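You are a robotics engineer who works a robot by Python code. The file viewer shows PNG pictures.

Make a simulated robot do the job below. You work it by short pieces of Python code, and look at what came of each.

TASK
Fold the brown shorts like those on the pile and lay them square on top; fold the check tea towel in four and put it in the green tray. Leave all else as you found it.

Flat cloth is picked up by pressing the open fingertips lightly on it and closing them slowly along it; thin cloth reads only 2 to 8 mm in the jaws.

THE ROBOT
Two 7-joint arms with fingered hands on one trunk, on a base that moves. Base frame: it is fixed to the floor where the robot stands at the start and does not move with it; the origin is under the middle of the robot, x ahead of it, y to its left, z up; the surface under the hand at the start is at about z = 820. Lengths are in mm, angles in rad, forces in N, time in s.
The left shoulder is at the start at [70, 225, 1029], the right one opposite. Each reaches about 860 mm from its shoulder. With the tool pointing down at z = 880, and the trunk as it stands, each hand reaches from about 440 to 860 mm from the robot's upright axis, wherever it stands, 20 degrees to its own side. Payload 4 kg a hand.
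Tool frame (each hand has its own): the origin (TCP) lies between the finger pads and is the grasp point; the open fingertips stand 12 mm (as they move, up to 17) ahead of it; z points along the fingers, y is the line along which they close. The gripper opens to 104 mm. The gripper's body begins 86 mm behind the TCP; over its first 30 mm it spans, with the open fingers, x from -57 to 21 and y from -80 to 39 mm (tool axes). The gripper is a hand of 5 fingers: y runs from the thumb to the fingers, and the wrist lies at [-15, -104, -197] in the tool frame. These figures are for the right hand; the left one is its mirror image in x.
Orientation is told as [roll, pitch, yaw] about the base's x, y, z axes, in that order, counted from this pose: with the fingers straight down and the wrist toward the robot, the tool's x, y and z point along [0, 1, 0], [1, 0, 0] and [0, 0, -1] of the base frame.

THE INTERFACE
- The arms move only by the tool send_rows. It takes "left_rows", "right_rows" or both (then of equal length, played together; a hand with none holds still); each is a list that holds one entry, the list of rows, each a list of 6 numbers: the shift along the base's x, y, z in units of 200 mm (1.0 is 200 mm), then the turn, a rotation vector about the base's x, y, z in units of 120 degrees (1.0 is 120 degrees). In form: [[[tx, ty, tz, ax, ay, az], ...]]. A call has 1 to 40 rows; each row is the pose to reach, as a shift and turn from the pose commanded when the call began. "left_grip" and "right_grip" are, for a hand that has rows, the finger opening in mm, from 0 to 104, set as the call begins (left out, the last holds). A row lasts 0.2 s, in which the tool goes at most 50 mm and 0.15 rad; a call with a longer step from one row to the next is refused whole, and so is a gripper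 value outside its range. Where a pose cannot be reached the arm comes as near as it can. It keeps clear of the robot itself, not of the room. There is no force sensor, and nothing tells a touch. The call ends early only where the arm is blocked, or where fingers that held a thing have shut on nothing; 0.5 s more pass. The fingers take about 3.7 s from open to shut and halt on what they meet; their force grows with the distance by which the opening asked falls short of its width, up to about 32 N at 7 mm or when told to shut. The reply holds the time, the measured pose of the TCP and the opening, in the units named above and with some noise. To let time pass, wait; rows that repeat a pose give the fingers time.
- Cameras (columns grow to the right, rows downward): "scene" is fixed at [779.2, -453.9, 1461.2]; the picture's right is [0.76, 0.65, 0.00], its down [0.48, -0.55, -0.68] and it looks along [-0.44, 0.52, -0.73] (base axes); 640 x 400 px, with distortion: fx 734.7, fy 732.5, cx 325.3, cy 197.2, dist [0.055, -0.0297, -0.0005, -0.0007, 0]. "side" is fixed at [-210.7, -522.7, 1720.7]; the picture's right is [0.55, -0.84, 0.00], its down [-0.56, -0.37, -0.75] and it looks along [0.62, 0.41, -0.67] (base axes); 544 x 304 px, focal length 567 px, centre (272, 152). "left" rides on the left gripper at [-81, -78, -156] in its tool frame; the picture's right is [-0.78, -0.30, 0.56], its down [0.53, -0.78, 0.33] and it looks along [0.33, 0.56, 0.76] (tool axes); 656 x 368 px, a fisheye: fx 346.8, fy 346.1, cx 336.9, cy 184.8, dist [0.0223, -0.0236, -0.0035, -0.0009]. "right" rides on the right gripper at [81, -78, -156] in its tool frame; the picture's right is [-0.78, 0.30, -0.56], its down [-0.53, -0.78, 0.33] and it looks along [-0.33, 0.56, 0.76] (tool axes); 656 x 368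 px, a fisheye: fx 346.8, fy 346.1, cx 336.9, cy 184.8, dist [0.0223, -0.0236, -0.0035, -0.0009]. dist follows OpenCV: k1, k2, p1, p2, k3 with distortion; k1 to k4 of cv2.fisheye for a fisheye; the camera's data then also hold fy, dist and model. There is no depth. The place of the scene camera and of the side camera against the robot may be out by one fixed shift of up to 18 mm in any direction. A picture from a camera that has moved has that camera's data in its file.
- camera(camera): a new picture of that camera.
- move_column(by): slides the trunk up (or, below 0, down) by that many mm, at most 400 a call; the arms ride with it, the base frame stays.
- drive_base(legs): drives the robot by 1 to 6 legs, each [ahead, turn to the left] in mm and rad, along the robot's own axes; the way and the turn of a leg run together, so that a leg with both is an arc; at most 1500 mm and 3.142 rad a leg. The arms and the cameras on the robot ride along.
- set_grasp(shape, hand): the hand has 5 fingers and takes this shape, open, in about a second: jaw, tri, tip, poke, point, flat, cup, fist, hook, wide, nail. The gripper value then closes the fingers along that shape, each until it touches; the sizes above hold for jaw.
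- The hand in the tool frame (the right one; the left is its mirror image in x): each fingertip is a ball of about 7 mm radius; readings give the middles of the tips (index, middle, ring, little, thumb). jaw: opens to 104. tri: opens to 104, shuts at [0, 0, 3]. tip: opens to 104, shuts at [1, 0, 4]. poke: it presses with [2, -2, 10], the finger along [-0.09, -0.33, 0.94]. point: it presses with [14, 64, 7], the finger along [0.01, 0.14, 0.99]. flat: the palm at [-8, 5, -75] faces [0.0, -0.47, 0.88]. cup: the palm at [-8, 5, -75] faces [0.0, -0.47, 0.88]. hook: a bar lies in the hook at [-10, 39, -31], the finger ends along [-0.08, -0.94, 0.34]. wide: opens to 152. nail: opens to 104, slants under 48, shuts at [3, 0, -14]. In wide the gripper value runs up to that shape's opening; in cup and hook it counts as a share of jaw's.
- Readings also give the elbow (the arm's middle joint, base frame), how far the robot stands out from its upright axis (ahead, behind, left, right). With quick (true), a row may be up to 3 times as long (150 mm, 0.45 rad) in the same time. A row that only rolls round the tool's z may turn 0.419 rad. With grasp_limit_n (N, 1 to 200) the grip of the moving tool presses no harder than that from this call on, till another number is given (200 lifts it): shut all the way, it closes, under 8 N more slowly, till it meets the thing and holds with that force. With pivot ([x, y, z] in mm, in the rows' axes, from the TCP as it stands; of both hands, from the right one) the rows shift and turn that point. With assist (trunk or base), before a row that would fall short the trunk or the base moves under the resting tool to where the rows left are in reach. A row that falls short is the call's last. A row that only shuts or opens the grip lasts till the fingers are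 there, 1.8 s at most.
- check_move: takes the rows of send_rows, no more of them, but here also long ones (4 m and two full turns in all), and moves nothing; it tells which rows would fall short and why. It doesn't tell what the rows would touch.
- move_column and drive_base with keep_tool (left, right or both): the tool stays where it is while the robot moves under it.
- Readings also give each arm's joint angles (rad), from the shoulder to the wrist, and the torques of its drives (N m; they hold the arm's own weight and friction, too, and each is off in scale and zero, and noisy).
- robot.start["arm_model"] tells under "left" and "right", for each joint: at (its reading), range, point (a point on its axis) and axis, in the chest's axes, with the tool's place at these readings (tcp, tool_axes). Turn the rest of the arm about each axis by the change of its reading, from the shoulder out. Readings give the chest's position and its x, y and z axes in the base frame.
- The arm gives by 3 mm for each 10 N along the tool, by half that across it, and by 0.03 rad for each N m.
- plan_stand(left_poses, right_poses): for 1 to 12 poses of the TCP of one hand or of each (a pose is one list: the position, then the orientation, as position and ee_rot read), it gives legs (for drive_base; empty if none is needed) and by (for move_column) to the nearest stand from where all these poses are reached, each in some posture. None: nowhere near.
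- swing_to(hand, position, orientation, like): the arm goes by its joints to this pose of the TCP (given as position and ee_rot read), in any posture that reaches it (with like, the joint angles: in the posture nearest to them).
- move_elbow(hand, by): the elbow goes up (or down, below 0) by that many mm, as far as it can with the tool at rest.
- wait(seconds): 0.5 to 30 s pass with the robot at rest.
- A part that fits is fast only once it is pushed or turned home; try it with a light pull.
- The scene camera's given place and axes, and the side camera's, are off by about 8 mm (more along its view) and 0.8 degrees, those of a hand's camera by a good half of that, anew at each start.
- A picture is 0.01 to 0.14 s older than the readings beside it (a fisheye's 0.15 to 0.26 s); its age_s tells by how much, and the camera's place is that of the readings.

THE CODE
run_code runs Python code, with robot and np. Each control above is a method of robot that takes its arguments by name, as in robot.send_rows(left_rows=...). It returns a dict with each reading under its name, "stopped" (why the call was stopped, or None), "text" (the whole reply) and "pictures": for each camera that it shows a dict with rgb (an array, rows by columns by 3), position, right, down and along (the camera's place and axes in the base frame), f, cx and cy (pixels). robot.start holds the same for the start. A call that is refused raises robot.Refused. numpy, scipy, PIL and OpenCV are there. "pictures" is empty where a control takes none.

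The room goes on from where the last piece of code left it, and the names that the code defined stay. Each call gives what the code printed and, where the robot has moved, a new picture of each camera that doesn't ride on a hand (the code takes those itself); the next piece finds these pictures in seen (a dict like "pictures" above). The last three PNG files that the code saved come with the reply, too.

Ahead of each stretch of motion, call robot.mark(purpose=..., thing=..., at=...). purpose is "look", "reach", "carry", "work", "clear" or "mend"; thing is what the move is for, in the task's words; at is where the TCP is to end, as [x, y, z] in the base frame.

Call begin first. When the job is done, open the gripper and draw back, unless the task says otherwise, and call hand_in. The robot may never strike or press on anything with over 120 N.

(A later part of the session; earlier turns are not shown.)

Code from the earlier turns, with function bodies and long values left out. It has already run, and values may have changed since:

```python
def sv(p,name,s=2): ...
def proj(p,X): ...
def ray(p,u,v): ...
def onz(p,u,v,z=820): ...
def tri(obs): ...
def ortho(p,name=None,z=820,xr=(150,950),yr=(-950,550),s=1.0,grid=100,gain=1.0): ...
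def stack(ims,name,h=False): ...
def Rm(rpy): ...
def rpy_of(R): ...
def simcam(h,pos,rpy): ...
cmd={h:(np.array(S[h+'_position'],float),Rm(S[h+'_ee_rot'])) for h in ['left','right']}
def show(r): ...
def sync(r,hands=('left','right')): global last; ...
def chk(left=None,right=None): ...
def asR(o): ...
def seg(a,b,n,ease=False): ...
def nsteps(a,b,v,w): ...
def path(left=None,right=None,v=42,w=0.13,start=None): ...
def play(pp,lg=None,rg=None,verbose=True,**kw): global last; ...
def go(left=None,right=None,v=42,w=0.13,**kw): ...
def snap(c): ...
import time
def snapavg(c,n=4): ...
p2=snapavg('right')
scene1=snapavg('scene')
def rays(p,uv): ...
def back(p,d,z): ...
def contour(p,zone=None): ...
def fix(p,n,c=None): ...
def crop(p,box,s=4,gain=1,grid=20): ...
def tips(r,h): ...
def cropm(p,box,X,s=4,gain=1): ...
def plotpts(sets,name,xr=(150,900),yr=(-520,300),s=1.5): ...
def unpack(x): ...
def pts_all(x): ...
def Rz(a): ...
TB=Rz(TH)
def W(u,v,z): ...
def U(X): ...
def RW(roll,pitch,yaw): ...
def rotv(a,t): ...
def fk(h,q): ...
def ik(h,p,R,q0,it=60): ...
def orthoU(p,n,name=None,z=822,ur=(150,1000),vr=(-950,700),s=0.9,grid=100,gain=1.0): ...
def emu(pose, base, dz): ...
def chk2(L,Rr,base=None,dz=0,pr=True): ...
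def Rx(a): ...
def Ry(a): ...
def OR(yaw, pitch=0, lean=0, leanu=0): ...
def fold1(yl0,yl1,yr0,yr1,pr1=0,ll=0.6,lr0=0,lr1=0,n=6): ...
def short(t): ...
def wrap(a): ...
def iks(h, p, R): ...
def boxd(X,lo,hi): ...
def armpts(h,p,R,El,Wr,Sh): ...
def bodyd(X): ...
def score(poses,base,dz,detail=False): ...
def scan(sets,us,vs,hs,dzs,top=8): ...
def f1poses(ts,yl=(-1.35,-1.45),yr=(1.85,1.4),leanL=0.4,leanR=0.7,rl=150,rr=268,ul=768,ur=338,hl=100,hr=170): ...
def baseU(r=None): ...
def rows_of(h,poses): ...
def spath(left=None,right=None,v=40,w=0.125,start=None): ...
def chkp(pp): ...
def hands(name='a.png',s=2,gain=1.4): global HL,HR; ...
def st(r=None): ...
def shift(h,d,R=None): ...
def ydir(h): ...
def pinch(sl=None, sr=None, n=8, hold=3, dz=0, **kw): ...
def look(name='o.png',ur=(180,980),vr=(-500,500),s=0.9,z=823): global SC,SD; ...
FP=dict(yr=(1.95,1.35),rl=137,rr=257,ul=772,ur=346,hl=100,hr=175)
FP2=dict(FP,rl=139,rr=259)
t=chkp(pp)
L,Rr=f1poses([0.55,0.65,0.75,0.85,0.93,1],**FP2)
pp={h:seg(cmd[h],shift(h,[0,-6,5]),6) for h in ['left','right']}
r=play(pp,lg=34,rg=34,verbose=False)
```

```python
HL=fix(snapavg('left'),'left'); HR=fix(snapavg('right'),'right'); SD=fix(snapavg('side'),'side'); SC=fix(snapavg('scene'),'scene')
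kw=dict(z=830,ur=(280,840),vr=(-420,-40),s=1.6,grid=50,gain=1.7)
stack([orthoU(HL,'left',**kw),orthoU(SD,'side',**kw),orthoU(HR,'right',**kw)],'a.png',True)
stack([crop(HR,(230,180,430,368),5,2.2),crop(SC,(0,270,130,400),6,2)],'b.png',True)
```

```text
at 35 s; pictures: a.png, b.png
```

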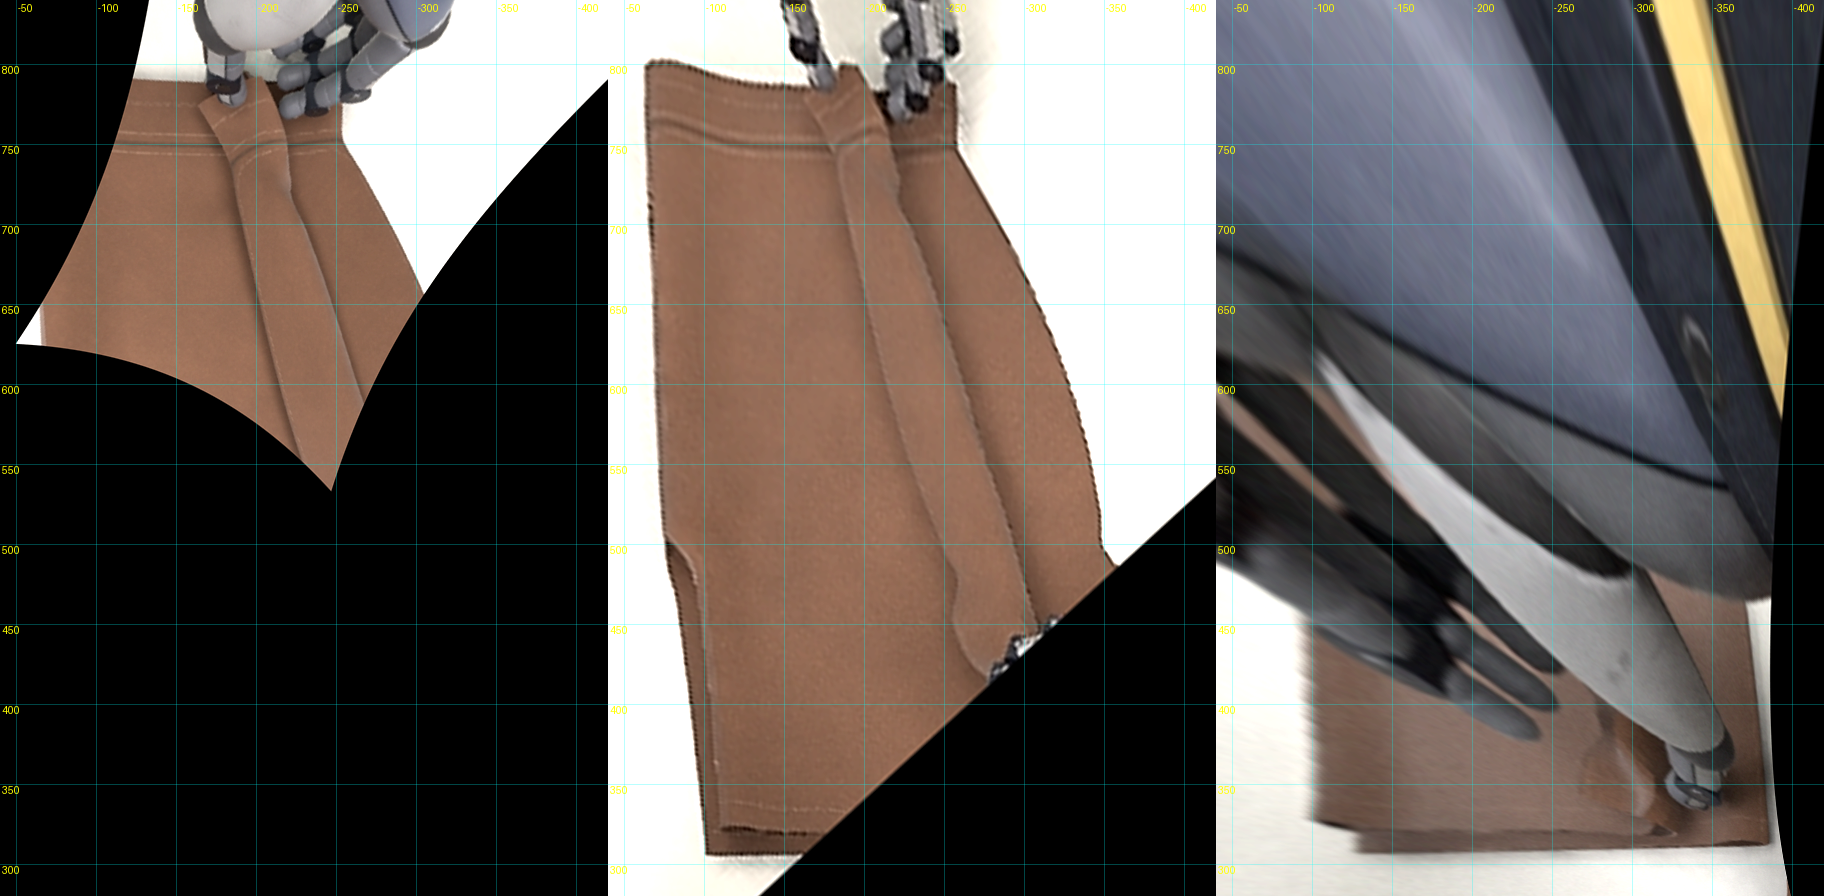

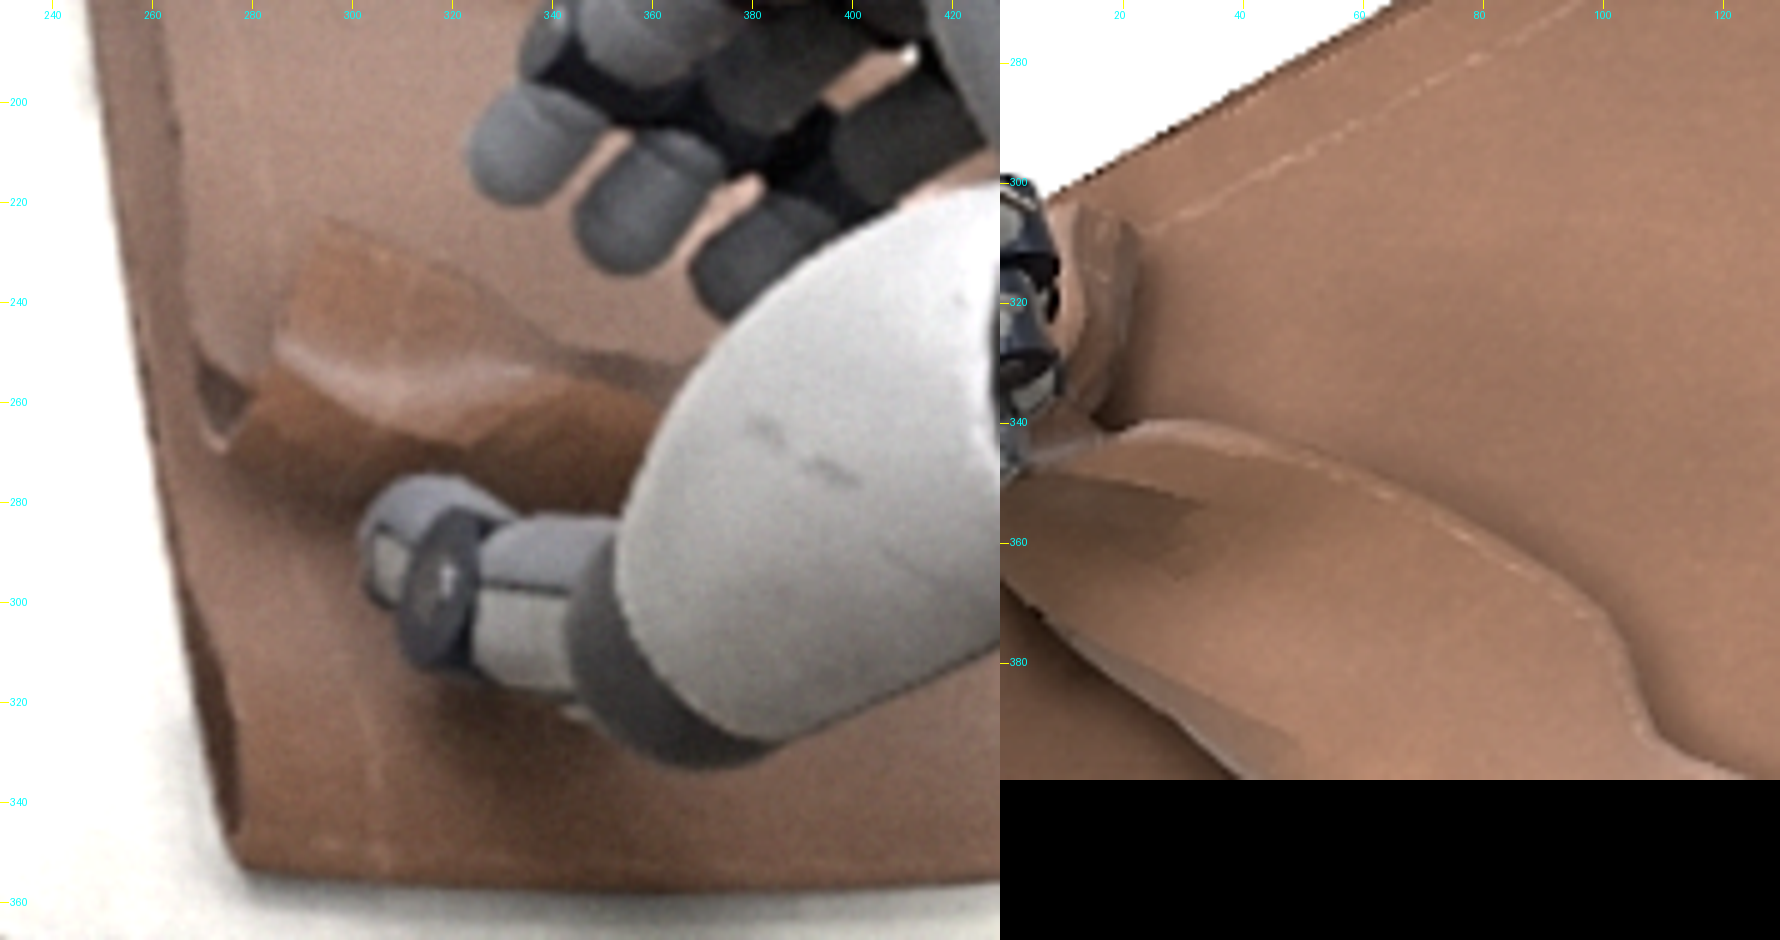

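```python
robot.mark(purpose='work',thing='brown shorts, smooth the folded-back edge',at=list(map(float,W(428,-362,839))))
Ob=OR(0.28)
La=[(W(765,-200,885),OR(-1.25,0,-0.3)),(W(710,-160,885),OR(-0.1)),(W(695,-160,860),Ob),(W(695,-162,839),Ob)]
Ra=[(W(350,-325,892),OR(1.25,0,-0.55)),(W(400,-255,888),OR(0.45,0,-0.1)),(W(410,-246,860),Ob),(W(410,-248,839),Ob)]
pp=spath(La,Ra,v=25); 
Lb=[(W(710,-285,839),Ob)]; Rb=[(W(424,-362,839),Ob)]
print(chkp(pp), short(chk2(La+Lb,Ra+Rb,pr=False)))
r=play(pp,lg=104,rg=104); st()
time.sleep(.3); hands(s=1); look()
```

```text
every row is in reach every row is in reach
left [658.1, -277.3, 839.0] [-0.002, -0.004, 0.108] grip 98.4 q [1.332, 0.606, -1.564, 1.71, 0.756, -1.721, 1.948] elb [619.0, 28.0, 1071.0]
right [362.8, -314.4, 839.0] [0.0, 0.0, 0.108] grip 97.9 q [0.983, 0.702, -1.349, 2.306, 0.717, -1.227, 0.707] elb [29.0, -543.0, 995.0]
t 39.0 stopped None base [97.2, -36.2, -0.739] chest [97.5, -33.4, 1138.3]
left U [ 695.7 -161.2  839. ] grip 98.4 tipsU [[751.6, -151.1, 836.3], [749.5, -134.8, 835.0], [638.1, -177.4, 837.2]] tq [18.38, 1.71, 6.04, 0.57, -0.78, 0.14, 0.12]
right U [ 411.  -248.1  839. ] grip 97.9 tipsU [[464.9, -226.5, 835.5], [471.0, -243.2, 834.9], [353.6, -263.5, 837.0]] tq [7.89, 0.81, 4.87, 3.14, -0.42, 0.64, -0.04]
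at 39 s; pictures: scene, side, a.png, o.png
```

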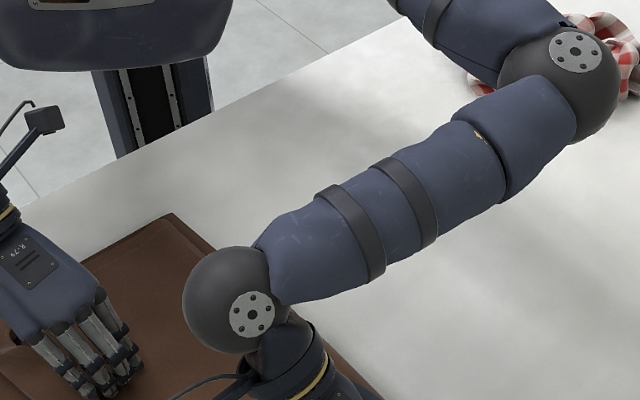

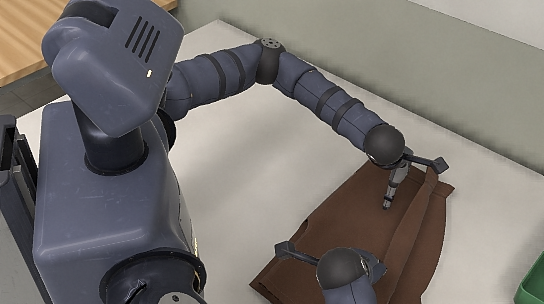

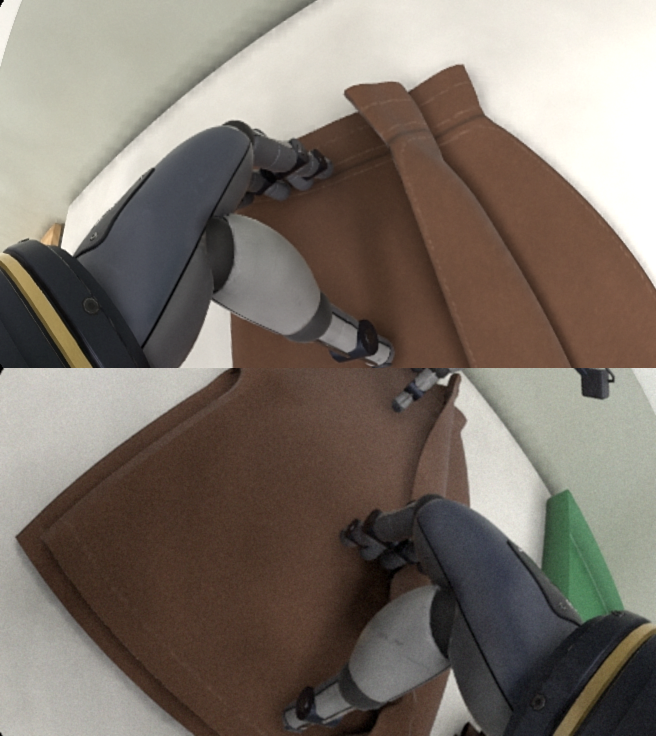

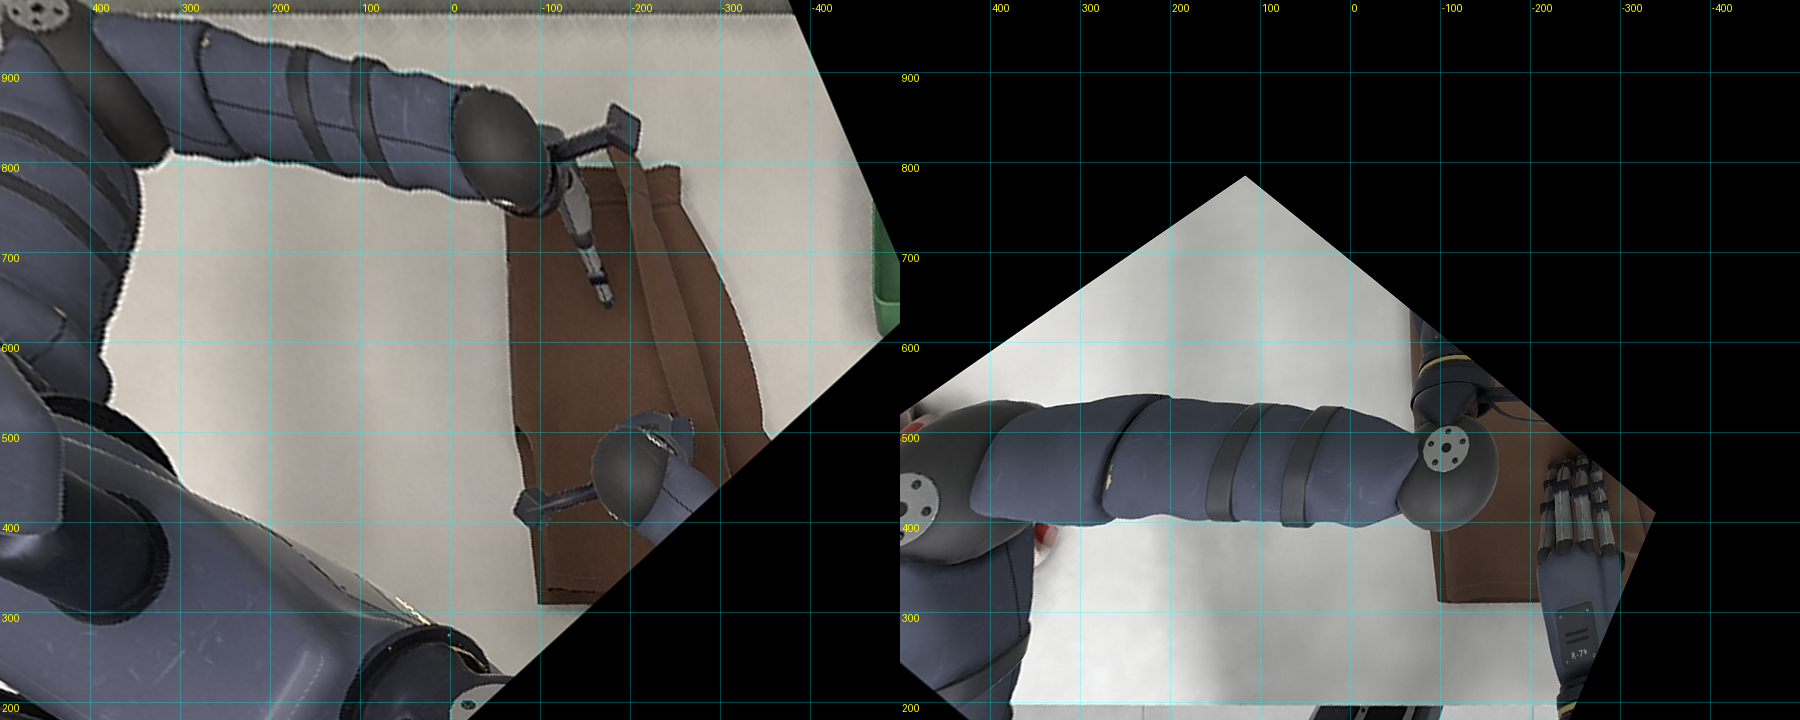

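```python
r=go(Lb+[(W(712,-300,875),Ob)],Rb+[(W(425,-372,875),Ob)],v=16,verbose=False); st()
time.sleep(.3); hands(); look()
```

```text
left U [ 712.9 -299.7  874.8] grip 97.9 tipsU [[768.8, -289.5, 872.0], [766.7, -273.3, 870.7], [655.4, -315.9, 873.1]] tq [21.76, 0.63, 4.97, 0.8, -0.88, 0.2, 0.15]
right U [ 426.1 -371.7  874.8] grip 97.9 tipsU [[479.9, -350.0, 871.3], [486.0, -366.7, 870.7], [368.7, -387.2, 872.8]] tq [7.66, 1.46, 5.63, 1.97, -0.14, 0.72, 0.07]
at 44 s; pictures: scene, side, a.png, o.png
```

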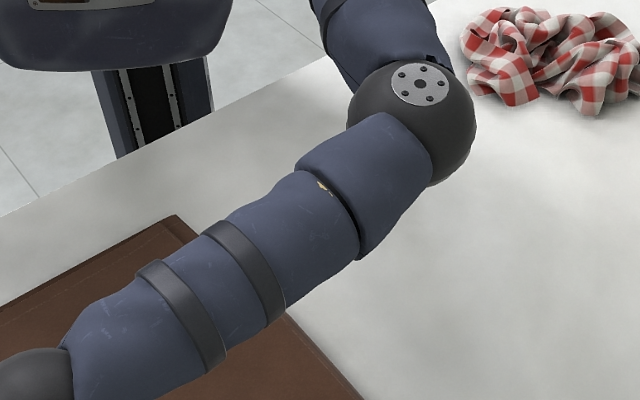

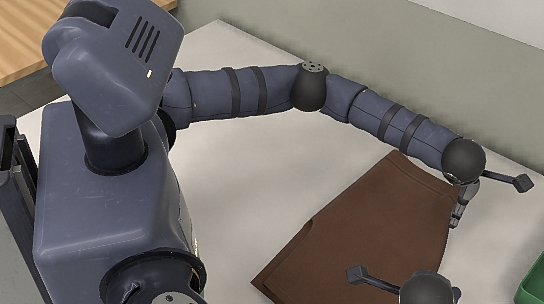

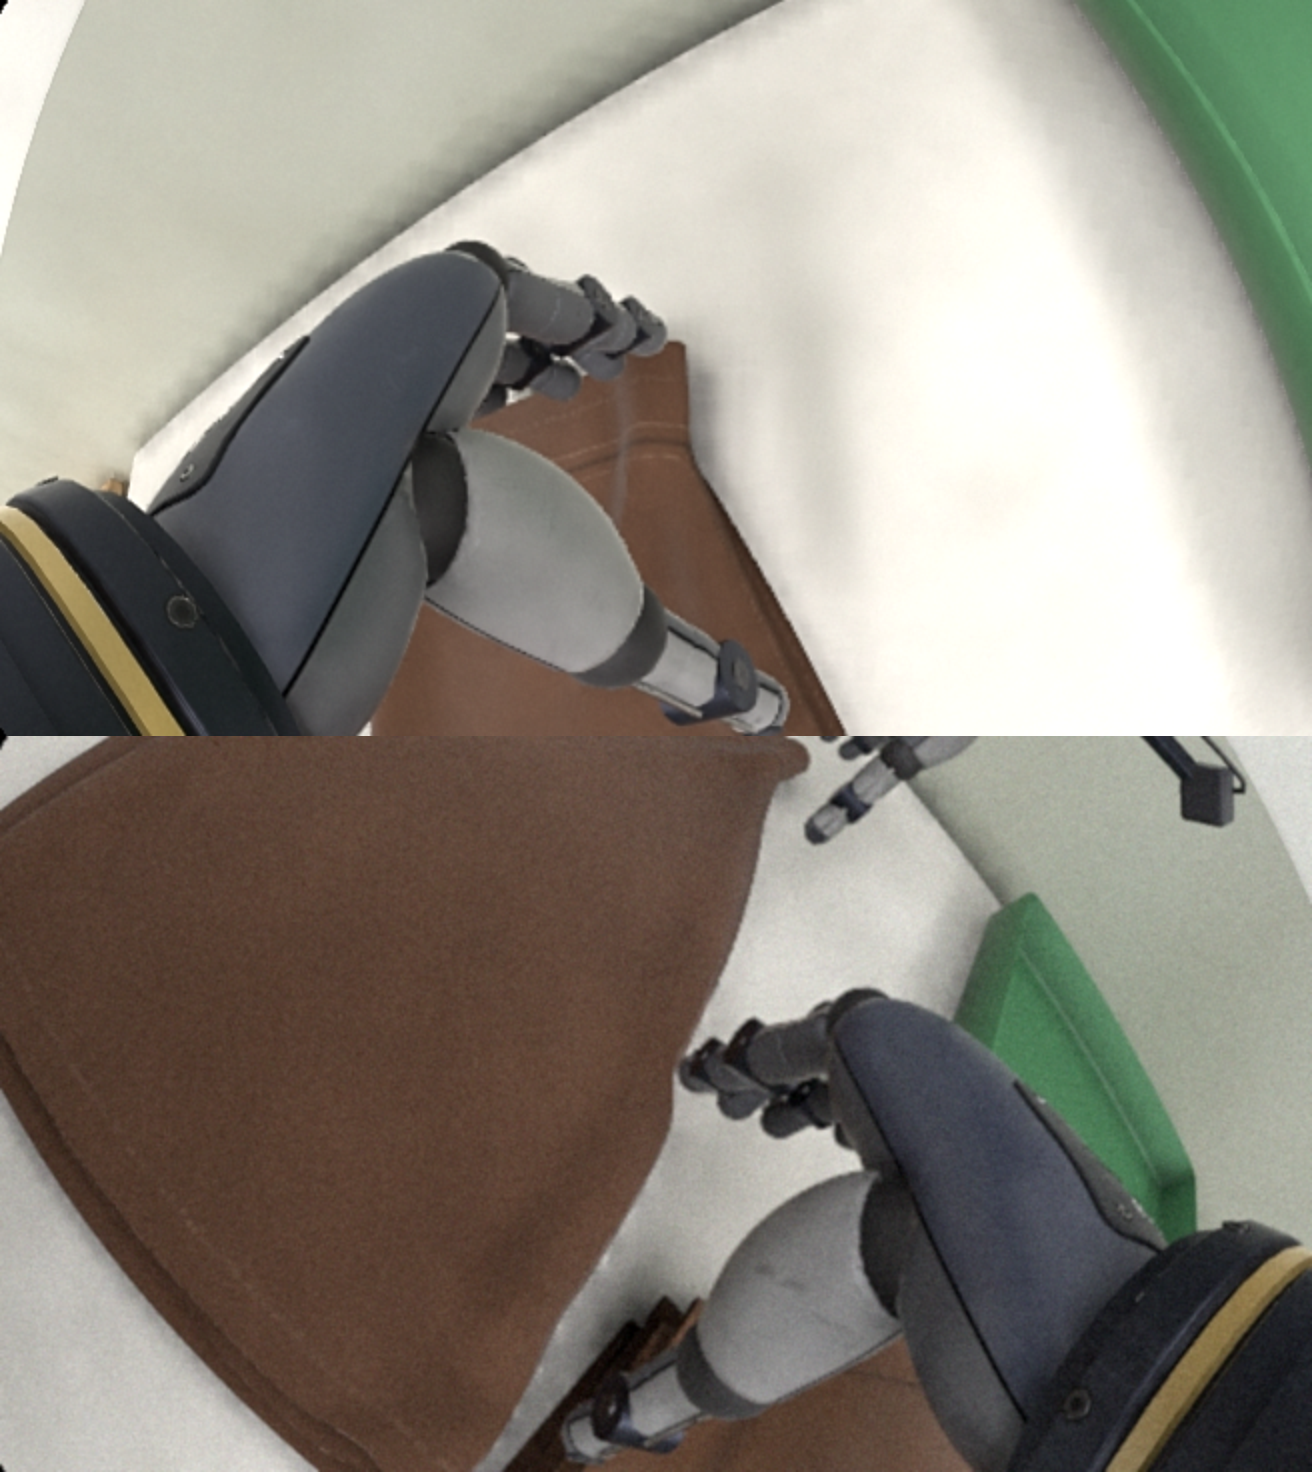

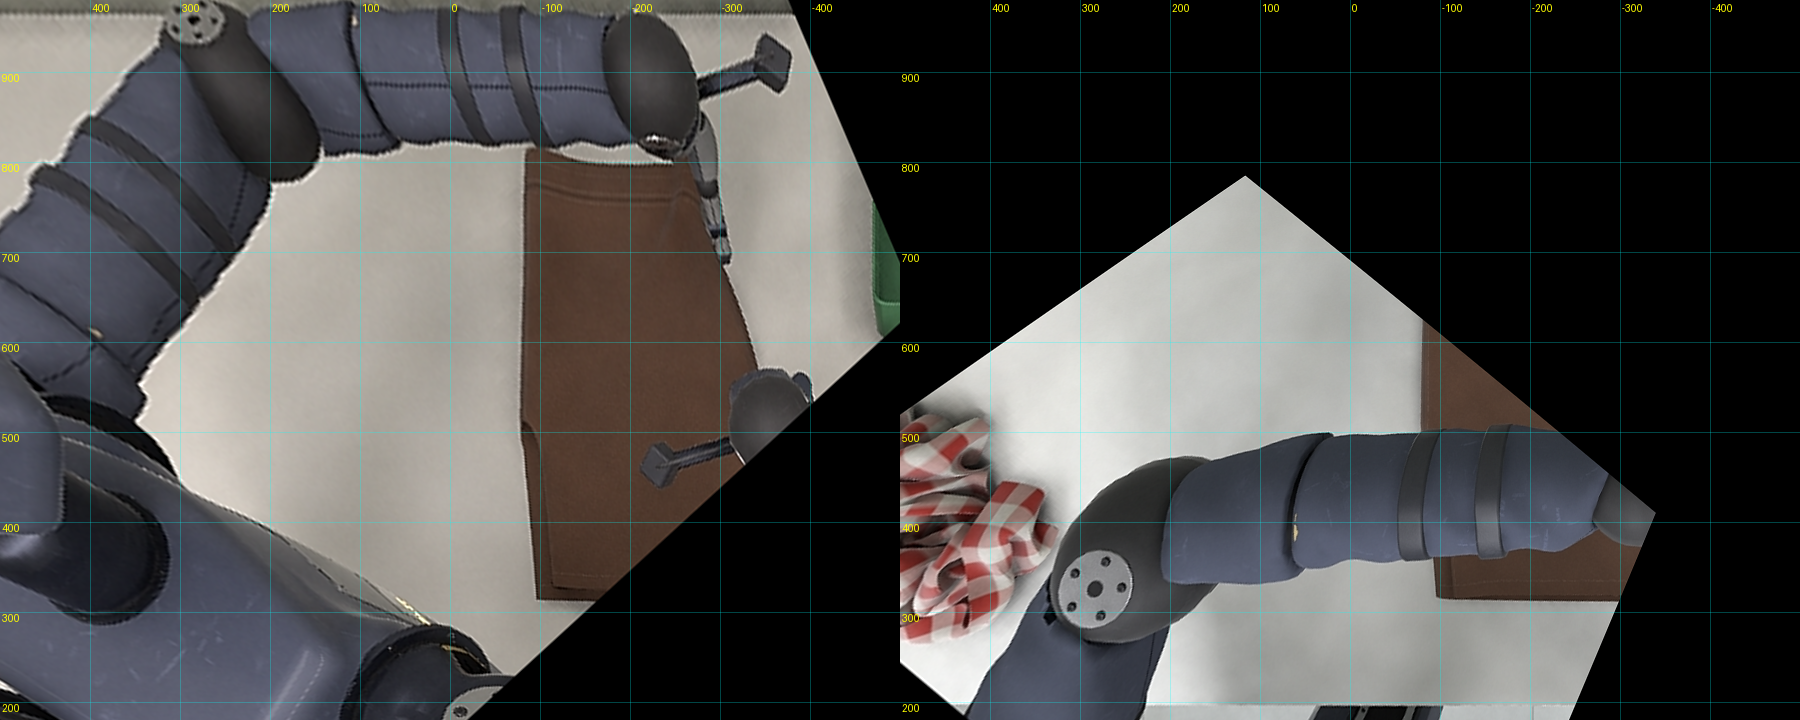

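```python
def pair(c,ang,z,half=108.5,lean=0,dyl=0,dyr=0,leanL=None):
    # c: middle of the held line; ang: its turn from the pick; lean about the held line, toward the thumbs
    d=np.array([-np.sin(ang),np.cos(ang)]); out={}
    for h,s,dy,ln in (('left',1,dyl,lean if leanL is None else leanL),('right',-1,dyr,lean)):
        q=np.array(c)+s*half*d
        out[h]=(W(q[0],q[1],z),TB@Rz(ang)@Ry(-ln)@Rm([0,0,dy]))
    return out
t0=time.time()
for dy,lean in [(0,0.5),(0,0.25),(-0.3,0.5),(-0.3,0.25)]:
    pick=[pair((520,-216),0,837,dyl=dy,dyr=dy),pair((520,-216),0,1100,dyl=dy,dyr=dy)]
    drp=[pair((377,-390),1.57,1090,dyl=dy,dyr=dy),pair((377,-520),1.57,960,lean=lean/2,dyl=dy,dyr=dy),pair((377,-655),1.57,852,lean=lean,dyl=dy,dyr=dy)]
    print(dy,lean)
    print(' all ',scan(pick+drp,[-150,-100,-50,0],[-550,-650,-750,-850],[0.1,0.3,0.5,0.7],[110,200],4))
    print(' drape',scan(drp,[-200,-150,-100,-50,0],[-650,-750,-850],[0,0.2,0.4,0.6],[110,200],4),time.time()-t0)
f2=fix(p2,'right')
for uv in [(1012,203),(1003,205)]: print([U(onz(f2,uv[0]/2,uv[1]/2,z)).round() for z in (700,750,820)])
```

```text
0 0.5
 all  [(-39, 0, -550, 0.5, 110), (-39, -50, -550, 0.5, 110), (-40, 0, -550, 0.5, 200), (-40, -50, -550, 0.5, 200)]
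 drape [(-15, 0, -750, 0.2, 200), (-15, 0, -750, 0.2, 110), (-15, -50, -750, 0.2, 200), (-16, 0, -850, 0.6, 110)] 1.0638861656188965
0 0.25
 all  [(-21, 0, -550, 0.5, 110), (-22, -50, -550, 0.5, 110), (-26, 0, -550, 0.5, 200), (-26, -50, -650, 0.3, 200)]
 drape [(-15, 0, -650, 0, 110), (-15, 0, -750, 0.4, 200), (-15, 0, -750, 0.4, 110), (-15, 0, -750, 0.2, 200)] 2.2101385593414307
-0.3 0.5
 all  [(-32, 0, -650, 0.3, 200), (-33, -50, -550, 0.5, 110), (-34, -50, -550, 0.5, 200), (-35, 0, -550, 0.5, 110)]
 drape [(1, 0, -850, 0.4, 200), (-3, 0, -850, 0.6, 200), (-9, -100, -850, 0.6, 200), (-10, -50, -850, 0.6, 110)] 3.194730520248413
-0.3 0.25
 all  [(-24, 0, -550, 0.5, 200), (-30, 0, -650, 0.3, 110), (-32, 0, -650, 0.3, 200), (-35, -50, -650, 0.3, 110)]
 drape [(9, -50, -850, 0.6, 200), (9, -50, -850, 0.6, 110), (9, -100, -850, 0.6, 200), (6, 0, -850, 0.6, 200)] 4.191246747970581
[array([  153., -1372.,   700.]), array([  171., -1296.,   750.]), array([  196., -1190.,   820.])]
[array([  160., -1348.,   700.]), array([  177., -1274.,   750.]), array([  201., -1171.,   820.])]
at 44 s; pictures: none, as the robot has not moved
```

```python
for base,dz in [((-50,-750,0.3),110),((-50,-850,0.6),110),((-50,-850,0.6),250)]:
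  for dy in (0,-0.3):
    drp=[pair((377,-390),1.57,1090,dyl=dy,dyr=dy),pair((377,-520),1.57,960,lean=0.15,dyl=dy,dyr=dy),pair((377,-655),1.57,852,lean=0.3,dyl=dy,dyr=dy)]
    print(base,dz,dy)
    for d in drp: print('  ',score(d,base,dz,True))
```

```text
(-50, -750, 0.3) 110 0
   (-15, 45, 23, -15, array([ 2.58,  0.68, -2.2 ,  2.16,  1.83, -1.78,  2.41]), array([ 1.78, -0.28, -1.35,  0.48,  1.83, -1.25, -0.5 ]), array([222., 421., 219.]), array([ 374., -115.,   71.]))
   (-15, 19, 89, -15, array([ 2.48, -0.08, -2.32,  2.17,  2.02, -1.35,  2.91]), array([ 1.59,  0.38, -1.61,  1.43,  1.82, -0.78, -0.31]), array([283., 184., 250.]), array([ 384., -329.,    7.]))
   (-15, 3, 112, -15, array([ 1.69, -0.34, -2.06,  1.73,  1.75, -1.97, -2.99]), array([ 1.46,  0.79, -1.82,  1.68,  2.16, -0.44, -0.87]), array([374.,  98.,  28.]), array([ 314., -446.,  -31.]))
(-50, -750, 0.3) 110 -0.3
   (9, 52, 32, 9, array([ 2.68,  0.74, -2.27,  2.25,  1.73, -1.64,  2.15]), array([ 1.77, -0.19, -1.35,  0.74,  1.57, -1.19, -0.01]), array([194., 437., 221.]), array([ 383., -142.,   67.]))
   (9, 35, 91, 9, array([ 2.42,  0.03, -2.24,  2.29,  1.78, -1.41,  2.81]), array([ 1.6 ,  0.4 , -1.61,  1.56,  1.45, -0.77,  0.26]), array([297., 219., 240.]), array([ 381., -336.,    7.]))
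   (-12, -12, 112, 9, array([ 1.91, -0.44, -2.15,  1.85,  1.76, -1.74,  3.06]), array([ 1.47,  0.82, -1.84,  1.81,  1.48, -0.32,  0.03]), array([348.,  68.,  87.]), array([ 307., -453.,  -30.]))
(-50, -850, 0.6) 110 0
   (-15, 74, 14, -15, array([ 2.38,  0.52, -2.14,  1.83,  1.64, -1.64,  2.05]), array([ 1.66, -0.31, -0.18,  0.32,  0.57, -1.42, -0.55]), array([281., 375., 206.]), array([ 381., -122.,   46.]))
   (-15, 55, 103, -15, array([ 2.16,  0.12, -2.13,  2.02,  1.59, -1.65,  2.68]), array([ 1.6 ,  0.55, -1.61,  1.47,  1.65, -0.75, -0.08]), array([350., 249., 174.]), array([ 361., -382.,    7.]))
   (-15, -5, 112, -15, array([ 1.69, -0.32, -2.06,  1.77,  1.48, -1.97,  3.03]), array([ 1.44,  0.98, -1.81,  1.8 ,  1.72, -0.32, -0.36]), array([376., 105.,  29.]), array([ 267., -488.,  -30.]))
(-50, -850, 0.6) 110 -0.3
   (9, 88, 45, 9, array([ 2.33,  0.65, -2.04,  1.93,  1.5 , -1.57,  1.81]), array([ 1.77, -0.07, -1.38,  0.63,  1.52, -1.19,  0.05]), array([273., 412., 182.]), array([ 390., -182.,   68.]))
   (9, 66, 103, 9, array([ 2.09,  0.24, -2.04,  2.14,  1.36, -1.68,  2.46]), array([ 1.6 ,  0.56, -1.61,  1.58,  1.3 , -0.8 ,  0.49]), array([357., 287., 152.]), array([ 360., -383.,    8.]))
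   (9, 14, 112, 9, array([ 1.71, -0.28, -2.06,  1.89,  1.33, -1.94,  2.81]), array([ 1.45,  0.99, -1.83,  1.91,  0.89, -0.37,  0.69]), array([380., 115.,  35.]), array([ 264., -491.,  -29.]))
(-50, -850, 0.6) 250 0
   (-15, 80, 51, -15, array([ 2.02,  0.57, -2.09,  1.94,  1.33, -1.61,  2.28]), array([ 1.59, -0.04, -1.6 ,  0.63,  1.83, -0.96, -0.37]), array([333., 389., 115.]), array([ 399., -193.,    7.]))
   (-15, 38, 98, -15, array([ 1.69,  0.13, -2.15,  1.92,  1.21, -1.76,  2.81]), array([ 1.35,  0.51, -1.66,  1.37,  1.53, -0.55, -0.16]), array([398., 251.,  27.]), array([ 360., -369.,  -67.]))
   (-15, 4, 112, -15, array([ 1.24, -0.3 , -2.19,  1.49,  1.08, -1.99,  2.96]), array([ 0.94,  0.85, -1.51,  1.53,  1.83, -0.28, -0.79]), array([ 359.,  112., -112.]), array([ 259., -459., -136.]))
(-50, -850, 0.6) 250 -0.3
   (9, 89, 55, 9, array([ 1.93,  0.71, -1.97,  2.04,  1.15, -1.56,  2.01]), array([ 1.6 ,  0.01, -1.6 ,  0.82,  1.51, -0.93,  0.17]), array([319., 426.,  85.]), array([ 400., -209.,    8.]))
   (9, 62, 99, 9, array([ 1.7 ,  0.19, -2.17,  2.04,  1.02, -1.7 ,  2.6 ]), array([ 1.35,  0.52, -1.67,  1.48,  1.05, -0.6 ,  0.55]), array([396., 271.,  31.]), array([ 359., -372.,  -67.]))
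   (9, 17, 112, 9, array([ 1.33, -0.32, -2.28,  1.62,  1.03, -1.88,  2.8 ]), array([ 1.08,  0.86, -1.75,  1.64,  0.38, -0.19,  0.99]), array([367., 108., -86.]), array([ 271., -462., -112.]))
at 44 s; pictures: none, as the robot has not moved
```

```python
for dyl,dyr in [(-0.4,0.1),(-0.55,0.1),(-0.5,0)]:
    pick=[pair((520,-216),0,837,dyl=dyl,dyr=dyr),pair((520,-216),0,1000,dyl=dyl,dyr=dyr),pair((520,-216),0.1,1120,dyl=dyl,dyr=dyr)]
    print([score(p,baseU(),110,True)[:4] for p in pick],[score(p,baseU(),250,True)[:4] for p in pick])
    drp=[pair((377,-390),1.57,1090,dyl=dyl,dyr=dyr),pair((377,-520),1.57,960,lean=0.15,dyl=dyl,dyr=dyr),pair((377,-655),1.57,852,lean=0.45,dyl=dyl,dyr=dyr)]
    print(' drape',scan(drp,[-100,-50,0,50],[-750,-800,-850,-900],[0.3,0.5,0.7,0.9],[200,280],8))
stack([orthoU(p2,'right',z=0,ur=(-1000,600),vr=(-2000,0),s=0.4,gain=1.3),orthoU(scene1,'scene',z=0,ur=(-1000,600),vr=(-800,1200),s=0.4)],'a.png',True)
print(robot.plan_stand(left_poses=[list(W(268,-655,852))+[0,0,1.1]],right_poses=[list(W(485,-655,852))+[0,0,1.5]])['text'])
```

```text
[(16, 16, 106, 32), (5, 5, 108, 32), (32, 41, 101, 32)] [(32, 74, 96, 32), (10, 10, 107, 32), (2, 2, 107, 32)]
 drape [(28, 50, -900, 0.7, 280), (23, 50, -900, 0.9, 280), (20, 0, -900, 0.7, 280), (18, 50, -850, 0.7, 280), (13, 0, -850, 0.5, 280), (12, 50, -850, 0.9, 280), (11, 50, -850, 0.5, 280), (9, 0, -900, 0.9, 280)]
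[(13, 13, 106, 48), (3, 3, 108, 48), (37, 37, 101, 48)] [(48, 72, 96, 48), (8, 8, 107, 48), (-3, -3, 107, 48)]
 drape [(37, 50, -900, 0.7, 280), (30, 50, -900, 0.9, 280), (25, 0, -900, 0.7, 280), (24, 50, -850, 0.7, 280), (18, 50, -850, 0.9, 280), (18, 0, -850, 0.5, 280), (17, 0, -900, 0.9, 280), (14, 0, -850, 0.7, 280)]
[(14, 14, 105, 36), (3, 3, 107, 36), (36, 38, 100, 36)] [(36, 72, 95, 36), (8, 8, 106, 36), (-1, -1, 106, 36)]
 drape [(35, 50, -900, 0.7, 280), (27, 50, -900, 0.9, 280), (23, 0, -900, 0.7, 280), (22, 50, -850, 0.7, 280), (16, 50, -850, 0.9, 280), (16, 0, -850, 0.5, 280), (14, 0, -900, 0.9, 280), (12, 0, -850, 0.7, 280)]
legs: [[0.0, -1.03], [437.3, 0.0], [0.0, 1.03]]
by: 0.0
at 46 s; pictures: scene, side, a.png
```

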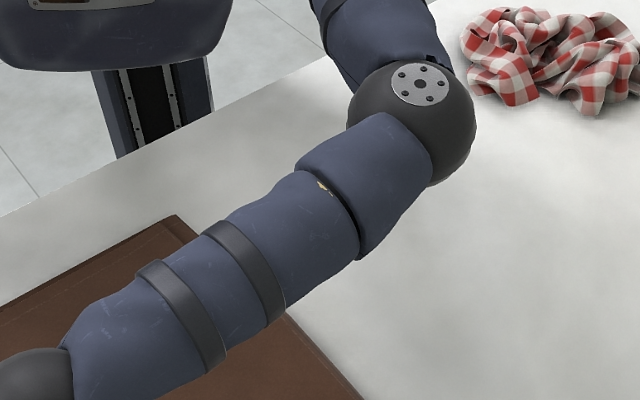

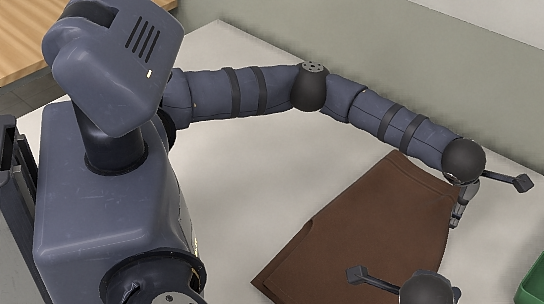

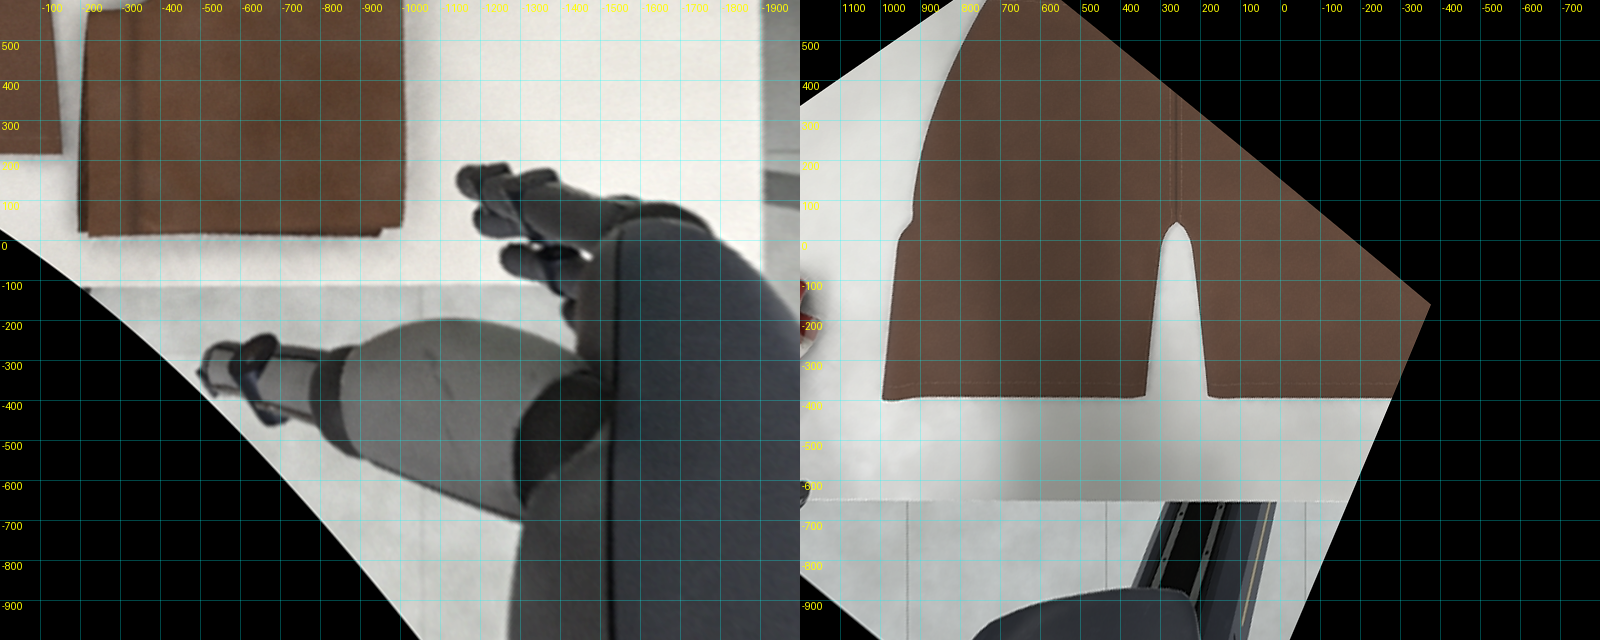

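```python
for dyl,dyr in [(-0.55,0.1),(-0.7,0.0)]:
    pick=[pair((520,-216),0,837,dyl=dyl,dyr=dyr),pair((510,-230),0.1,1000,dyl=dyl,dyr=dyr),pair((480,-280),0.6,1130,dyl=dyl,dyr=dyr)]
    print('pick',scan(pick,[0,50,100],[-450,-520,-590],[0.1,0.3,0.5],[200,280],8))
    for ln in (0.45,0.25):
        drp=[pair((377,-390),1.57,1090,dyl=dyl,dyr=dyr),pair((377,-520),1.57,960,lean=0.1,dyl=dyl,dyr=dyr),pair((377,-645),1.57,852,lean=0.45,leanL=ln,dyl=dyl,dyr=dyr)]
        o=scan(drp,[-120,-80,-40,0],[-700,-750,-800,-850,-900],[0.2,0.35,0.5,0.65],[200,280],0)
        print(' drape',ln,[x for x in o if np.hypot(x[1]-240,x[2]+960)>315][:8])
```

```text
pick [(48, 100, -590, 0.5, 280), (48, 100, -590, 0.5, 200), (48, 50, -450, 0.5, 200), (48, 50, -520, 0.5, 280), (48, 50, -520, 0.5, 200), (48, 50, -590, 0.5, 280), (48, 50, -590, 0.5, 200), (48, 0, -450, 0.5, 280)]
 drape 0.45 [(11, -80, -850, 0.65, 280), (8, -80, -850, 0.65, 200), (6, -80, -800, 0.5, 280), (2, -40, -800, 0.5, 280), (-1, -80, -750, 0.35, 280), (-3, -80, -800, 0.5, 200), (-4, -40, -800, 0.65, 280), (-4, -80, -700, 0.2, 280)]
 drape 0.25 [(28, -80, -800, 0.5, 200), (28, -80, -850, 0.65, 280), (24, -40, -800, 0.5, 280), (23, -40, -800, 0.5, 200), (23, -80, -750, 0.35, 200), (23, -80, -800, 0.5, 280), (21, -80, -750, 0.35, 280), (18, -40, -750, 0.35, 200)]
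pick [(59, 50, -520, 0.5, 280), (59, 50, -520, 0.5, 200), (59, 50, -590, 0.5, 200), (59, 0, -450, 0.5, 280), (59, 0, -450, 0.5, 200), (59, 0, -450, 0.3, 200), (59, 0, -520, 0.5, 280), (59, 0, -520, 0.5, 200)]
 drape 0.45 [(17, -80, -850, 0.65, 280), (17, -80, -850, 0.65, 200), (14, -40, -800, 0.35, 280), (13, -80, -800, 0.5, 280), (11, -40, -800, 0.5, 280), (10, -40, -800, 0.35, 200), (5, -80, -750, 0.35, 280), (5, -80, -800, 0.5, 200)]
 drape 0.25 [(35, -80, -850, 0.65, 280), (35, -80, -850, 0.65, 200), (32, -80, -800, 0.5, 200), (29, -80, -800, 0.5, 280), (28, -40, -800, 0.5, 280), (28, -40, -800, 0.5, 200), (28, -80, -750, 0.35, 200), (24, -80, -750, 0.35, 280)]
at 46 s; pictures: none, as the robot has not moved
```

```python
DYL,DYR=-0.6,0.05
pk=pair((520,-216),0,837,dyl=DYL,dyr=DYR)
hv=pair((520,-216),0,872,dyl=DYL,dyr=DYR)
La=[(W(620,-170,900),OR(-0.2)),hv['left']]; Ra=[(W(470,-360,895),OR(0.15)),hv['right']]
pp=spath(La,Ra,v=32); t=chkp(pp); print(t)
up=pair((520,-216),0,900,dyl=DYL,dyr=DYR)
t2=short(chk2(La+[pk['left'],up['left']],Ra+[pk['right'],up['right']],pr=False)); print(t2)
if t.startswith('every') and t2.startswith('every'):
    robot.mark(purpose='reach',thing='brown shorts, both ends of the crotch line',at=list(map(float,pk['right'][0])))
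    r=play(pp,lg=58,rg=58); st(); time.sleep(.3)
    HL=fix(snapavg('left'),'left'); HR=fix(snapavg('right'),'right'); SD=fix(snapavg('side'),'side'); SC=fix(snapavg('scene'),'scene')
    kw=dict(z=826,ur=(280,840),vr=(-420,-40),s=1.3,grid=50,gain=1.5)
    stack([orthoU(HL,'left',**kw),orthoU(SD,'side',**kw),orthoU(HR,'right',**kw),orthoU(SC,'scene',**kw)],'o.png',True); hands(s=1)
```

```text
every row is in reach
every row is in reach
left [495.0, -194.2, 872.1] [0.003, 0.004, -0.771] grip 57.6 q [1.335, 0.923, -1.627, 2.484, 0.649, -1.525, 1.562] elb [624.0, 131.0, 1086.0]
right [457.8, -408.2, 871.6] [0.003, 0.003, -0.119] grip 57.6 q [1.157, 0.597, -1.29, 1.932, 0.873, -1.208, 0.686] elb [77.0, -549.0, 1028.0]
t 51.5 stopped None base [97.2, -36.2, -0.739] chest [97.5, -33.6, 1137.3]
left U [ 520.8 -107.1  872.1] grip 57.6 tipsU [[547.3, -132.3, 868.1], [557.2, -118.6, 868.2], [490.5, -86.1, 869.4]] tq [13.31, 1.69, 4.74, 1.51, -0.79, 0.32, 0.13]
right U [ 520.6 -324.3  871.6] grip 57.6 tipsU [[556.7, -316.5, 867.4], [556.1, -332.9, 866.4], [483.6, -327.0, 868.5]] tq [10.25, 0.45, 6.47, 2.68, -0.25, 0.57, -0.03]
at 52 s; pictures: scene, side, o.png, a.png
```

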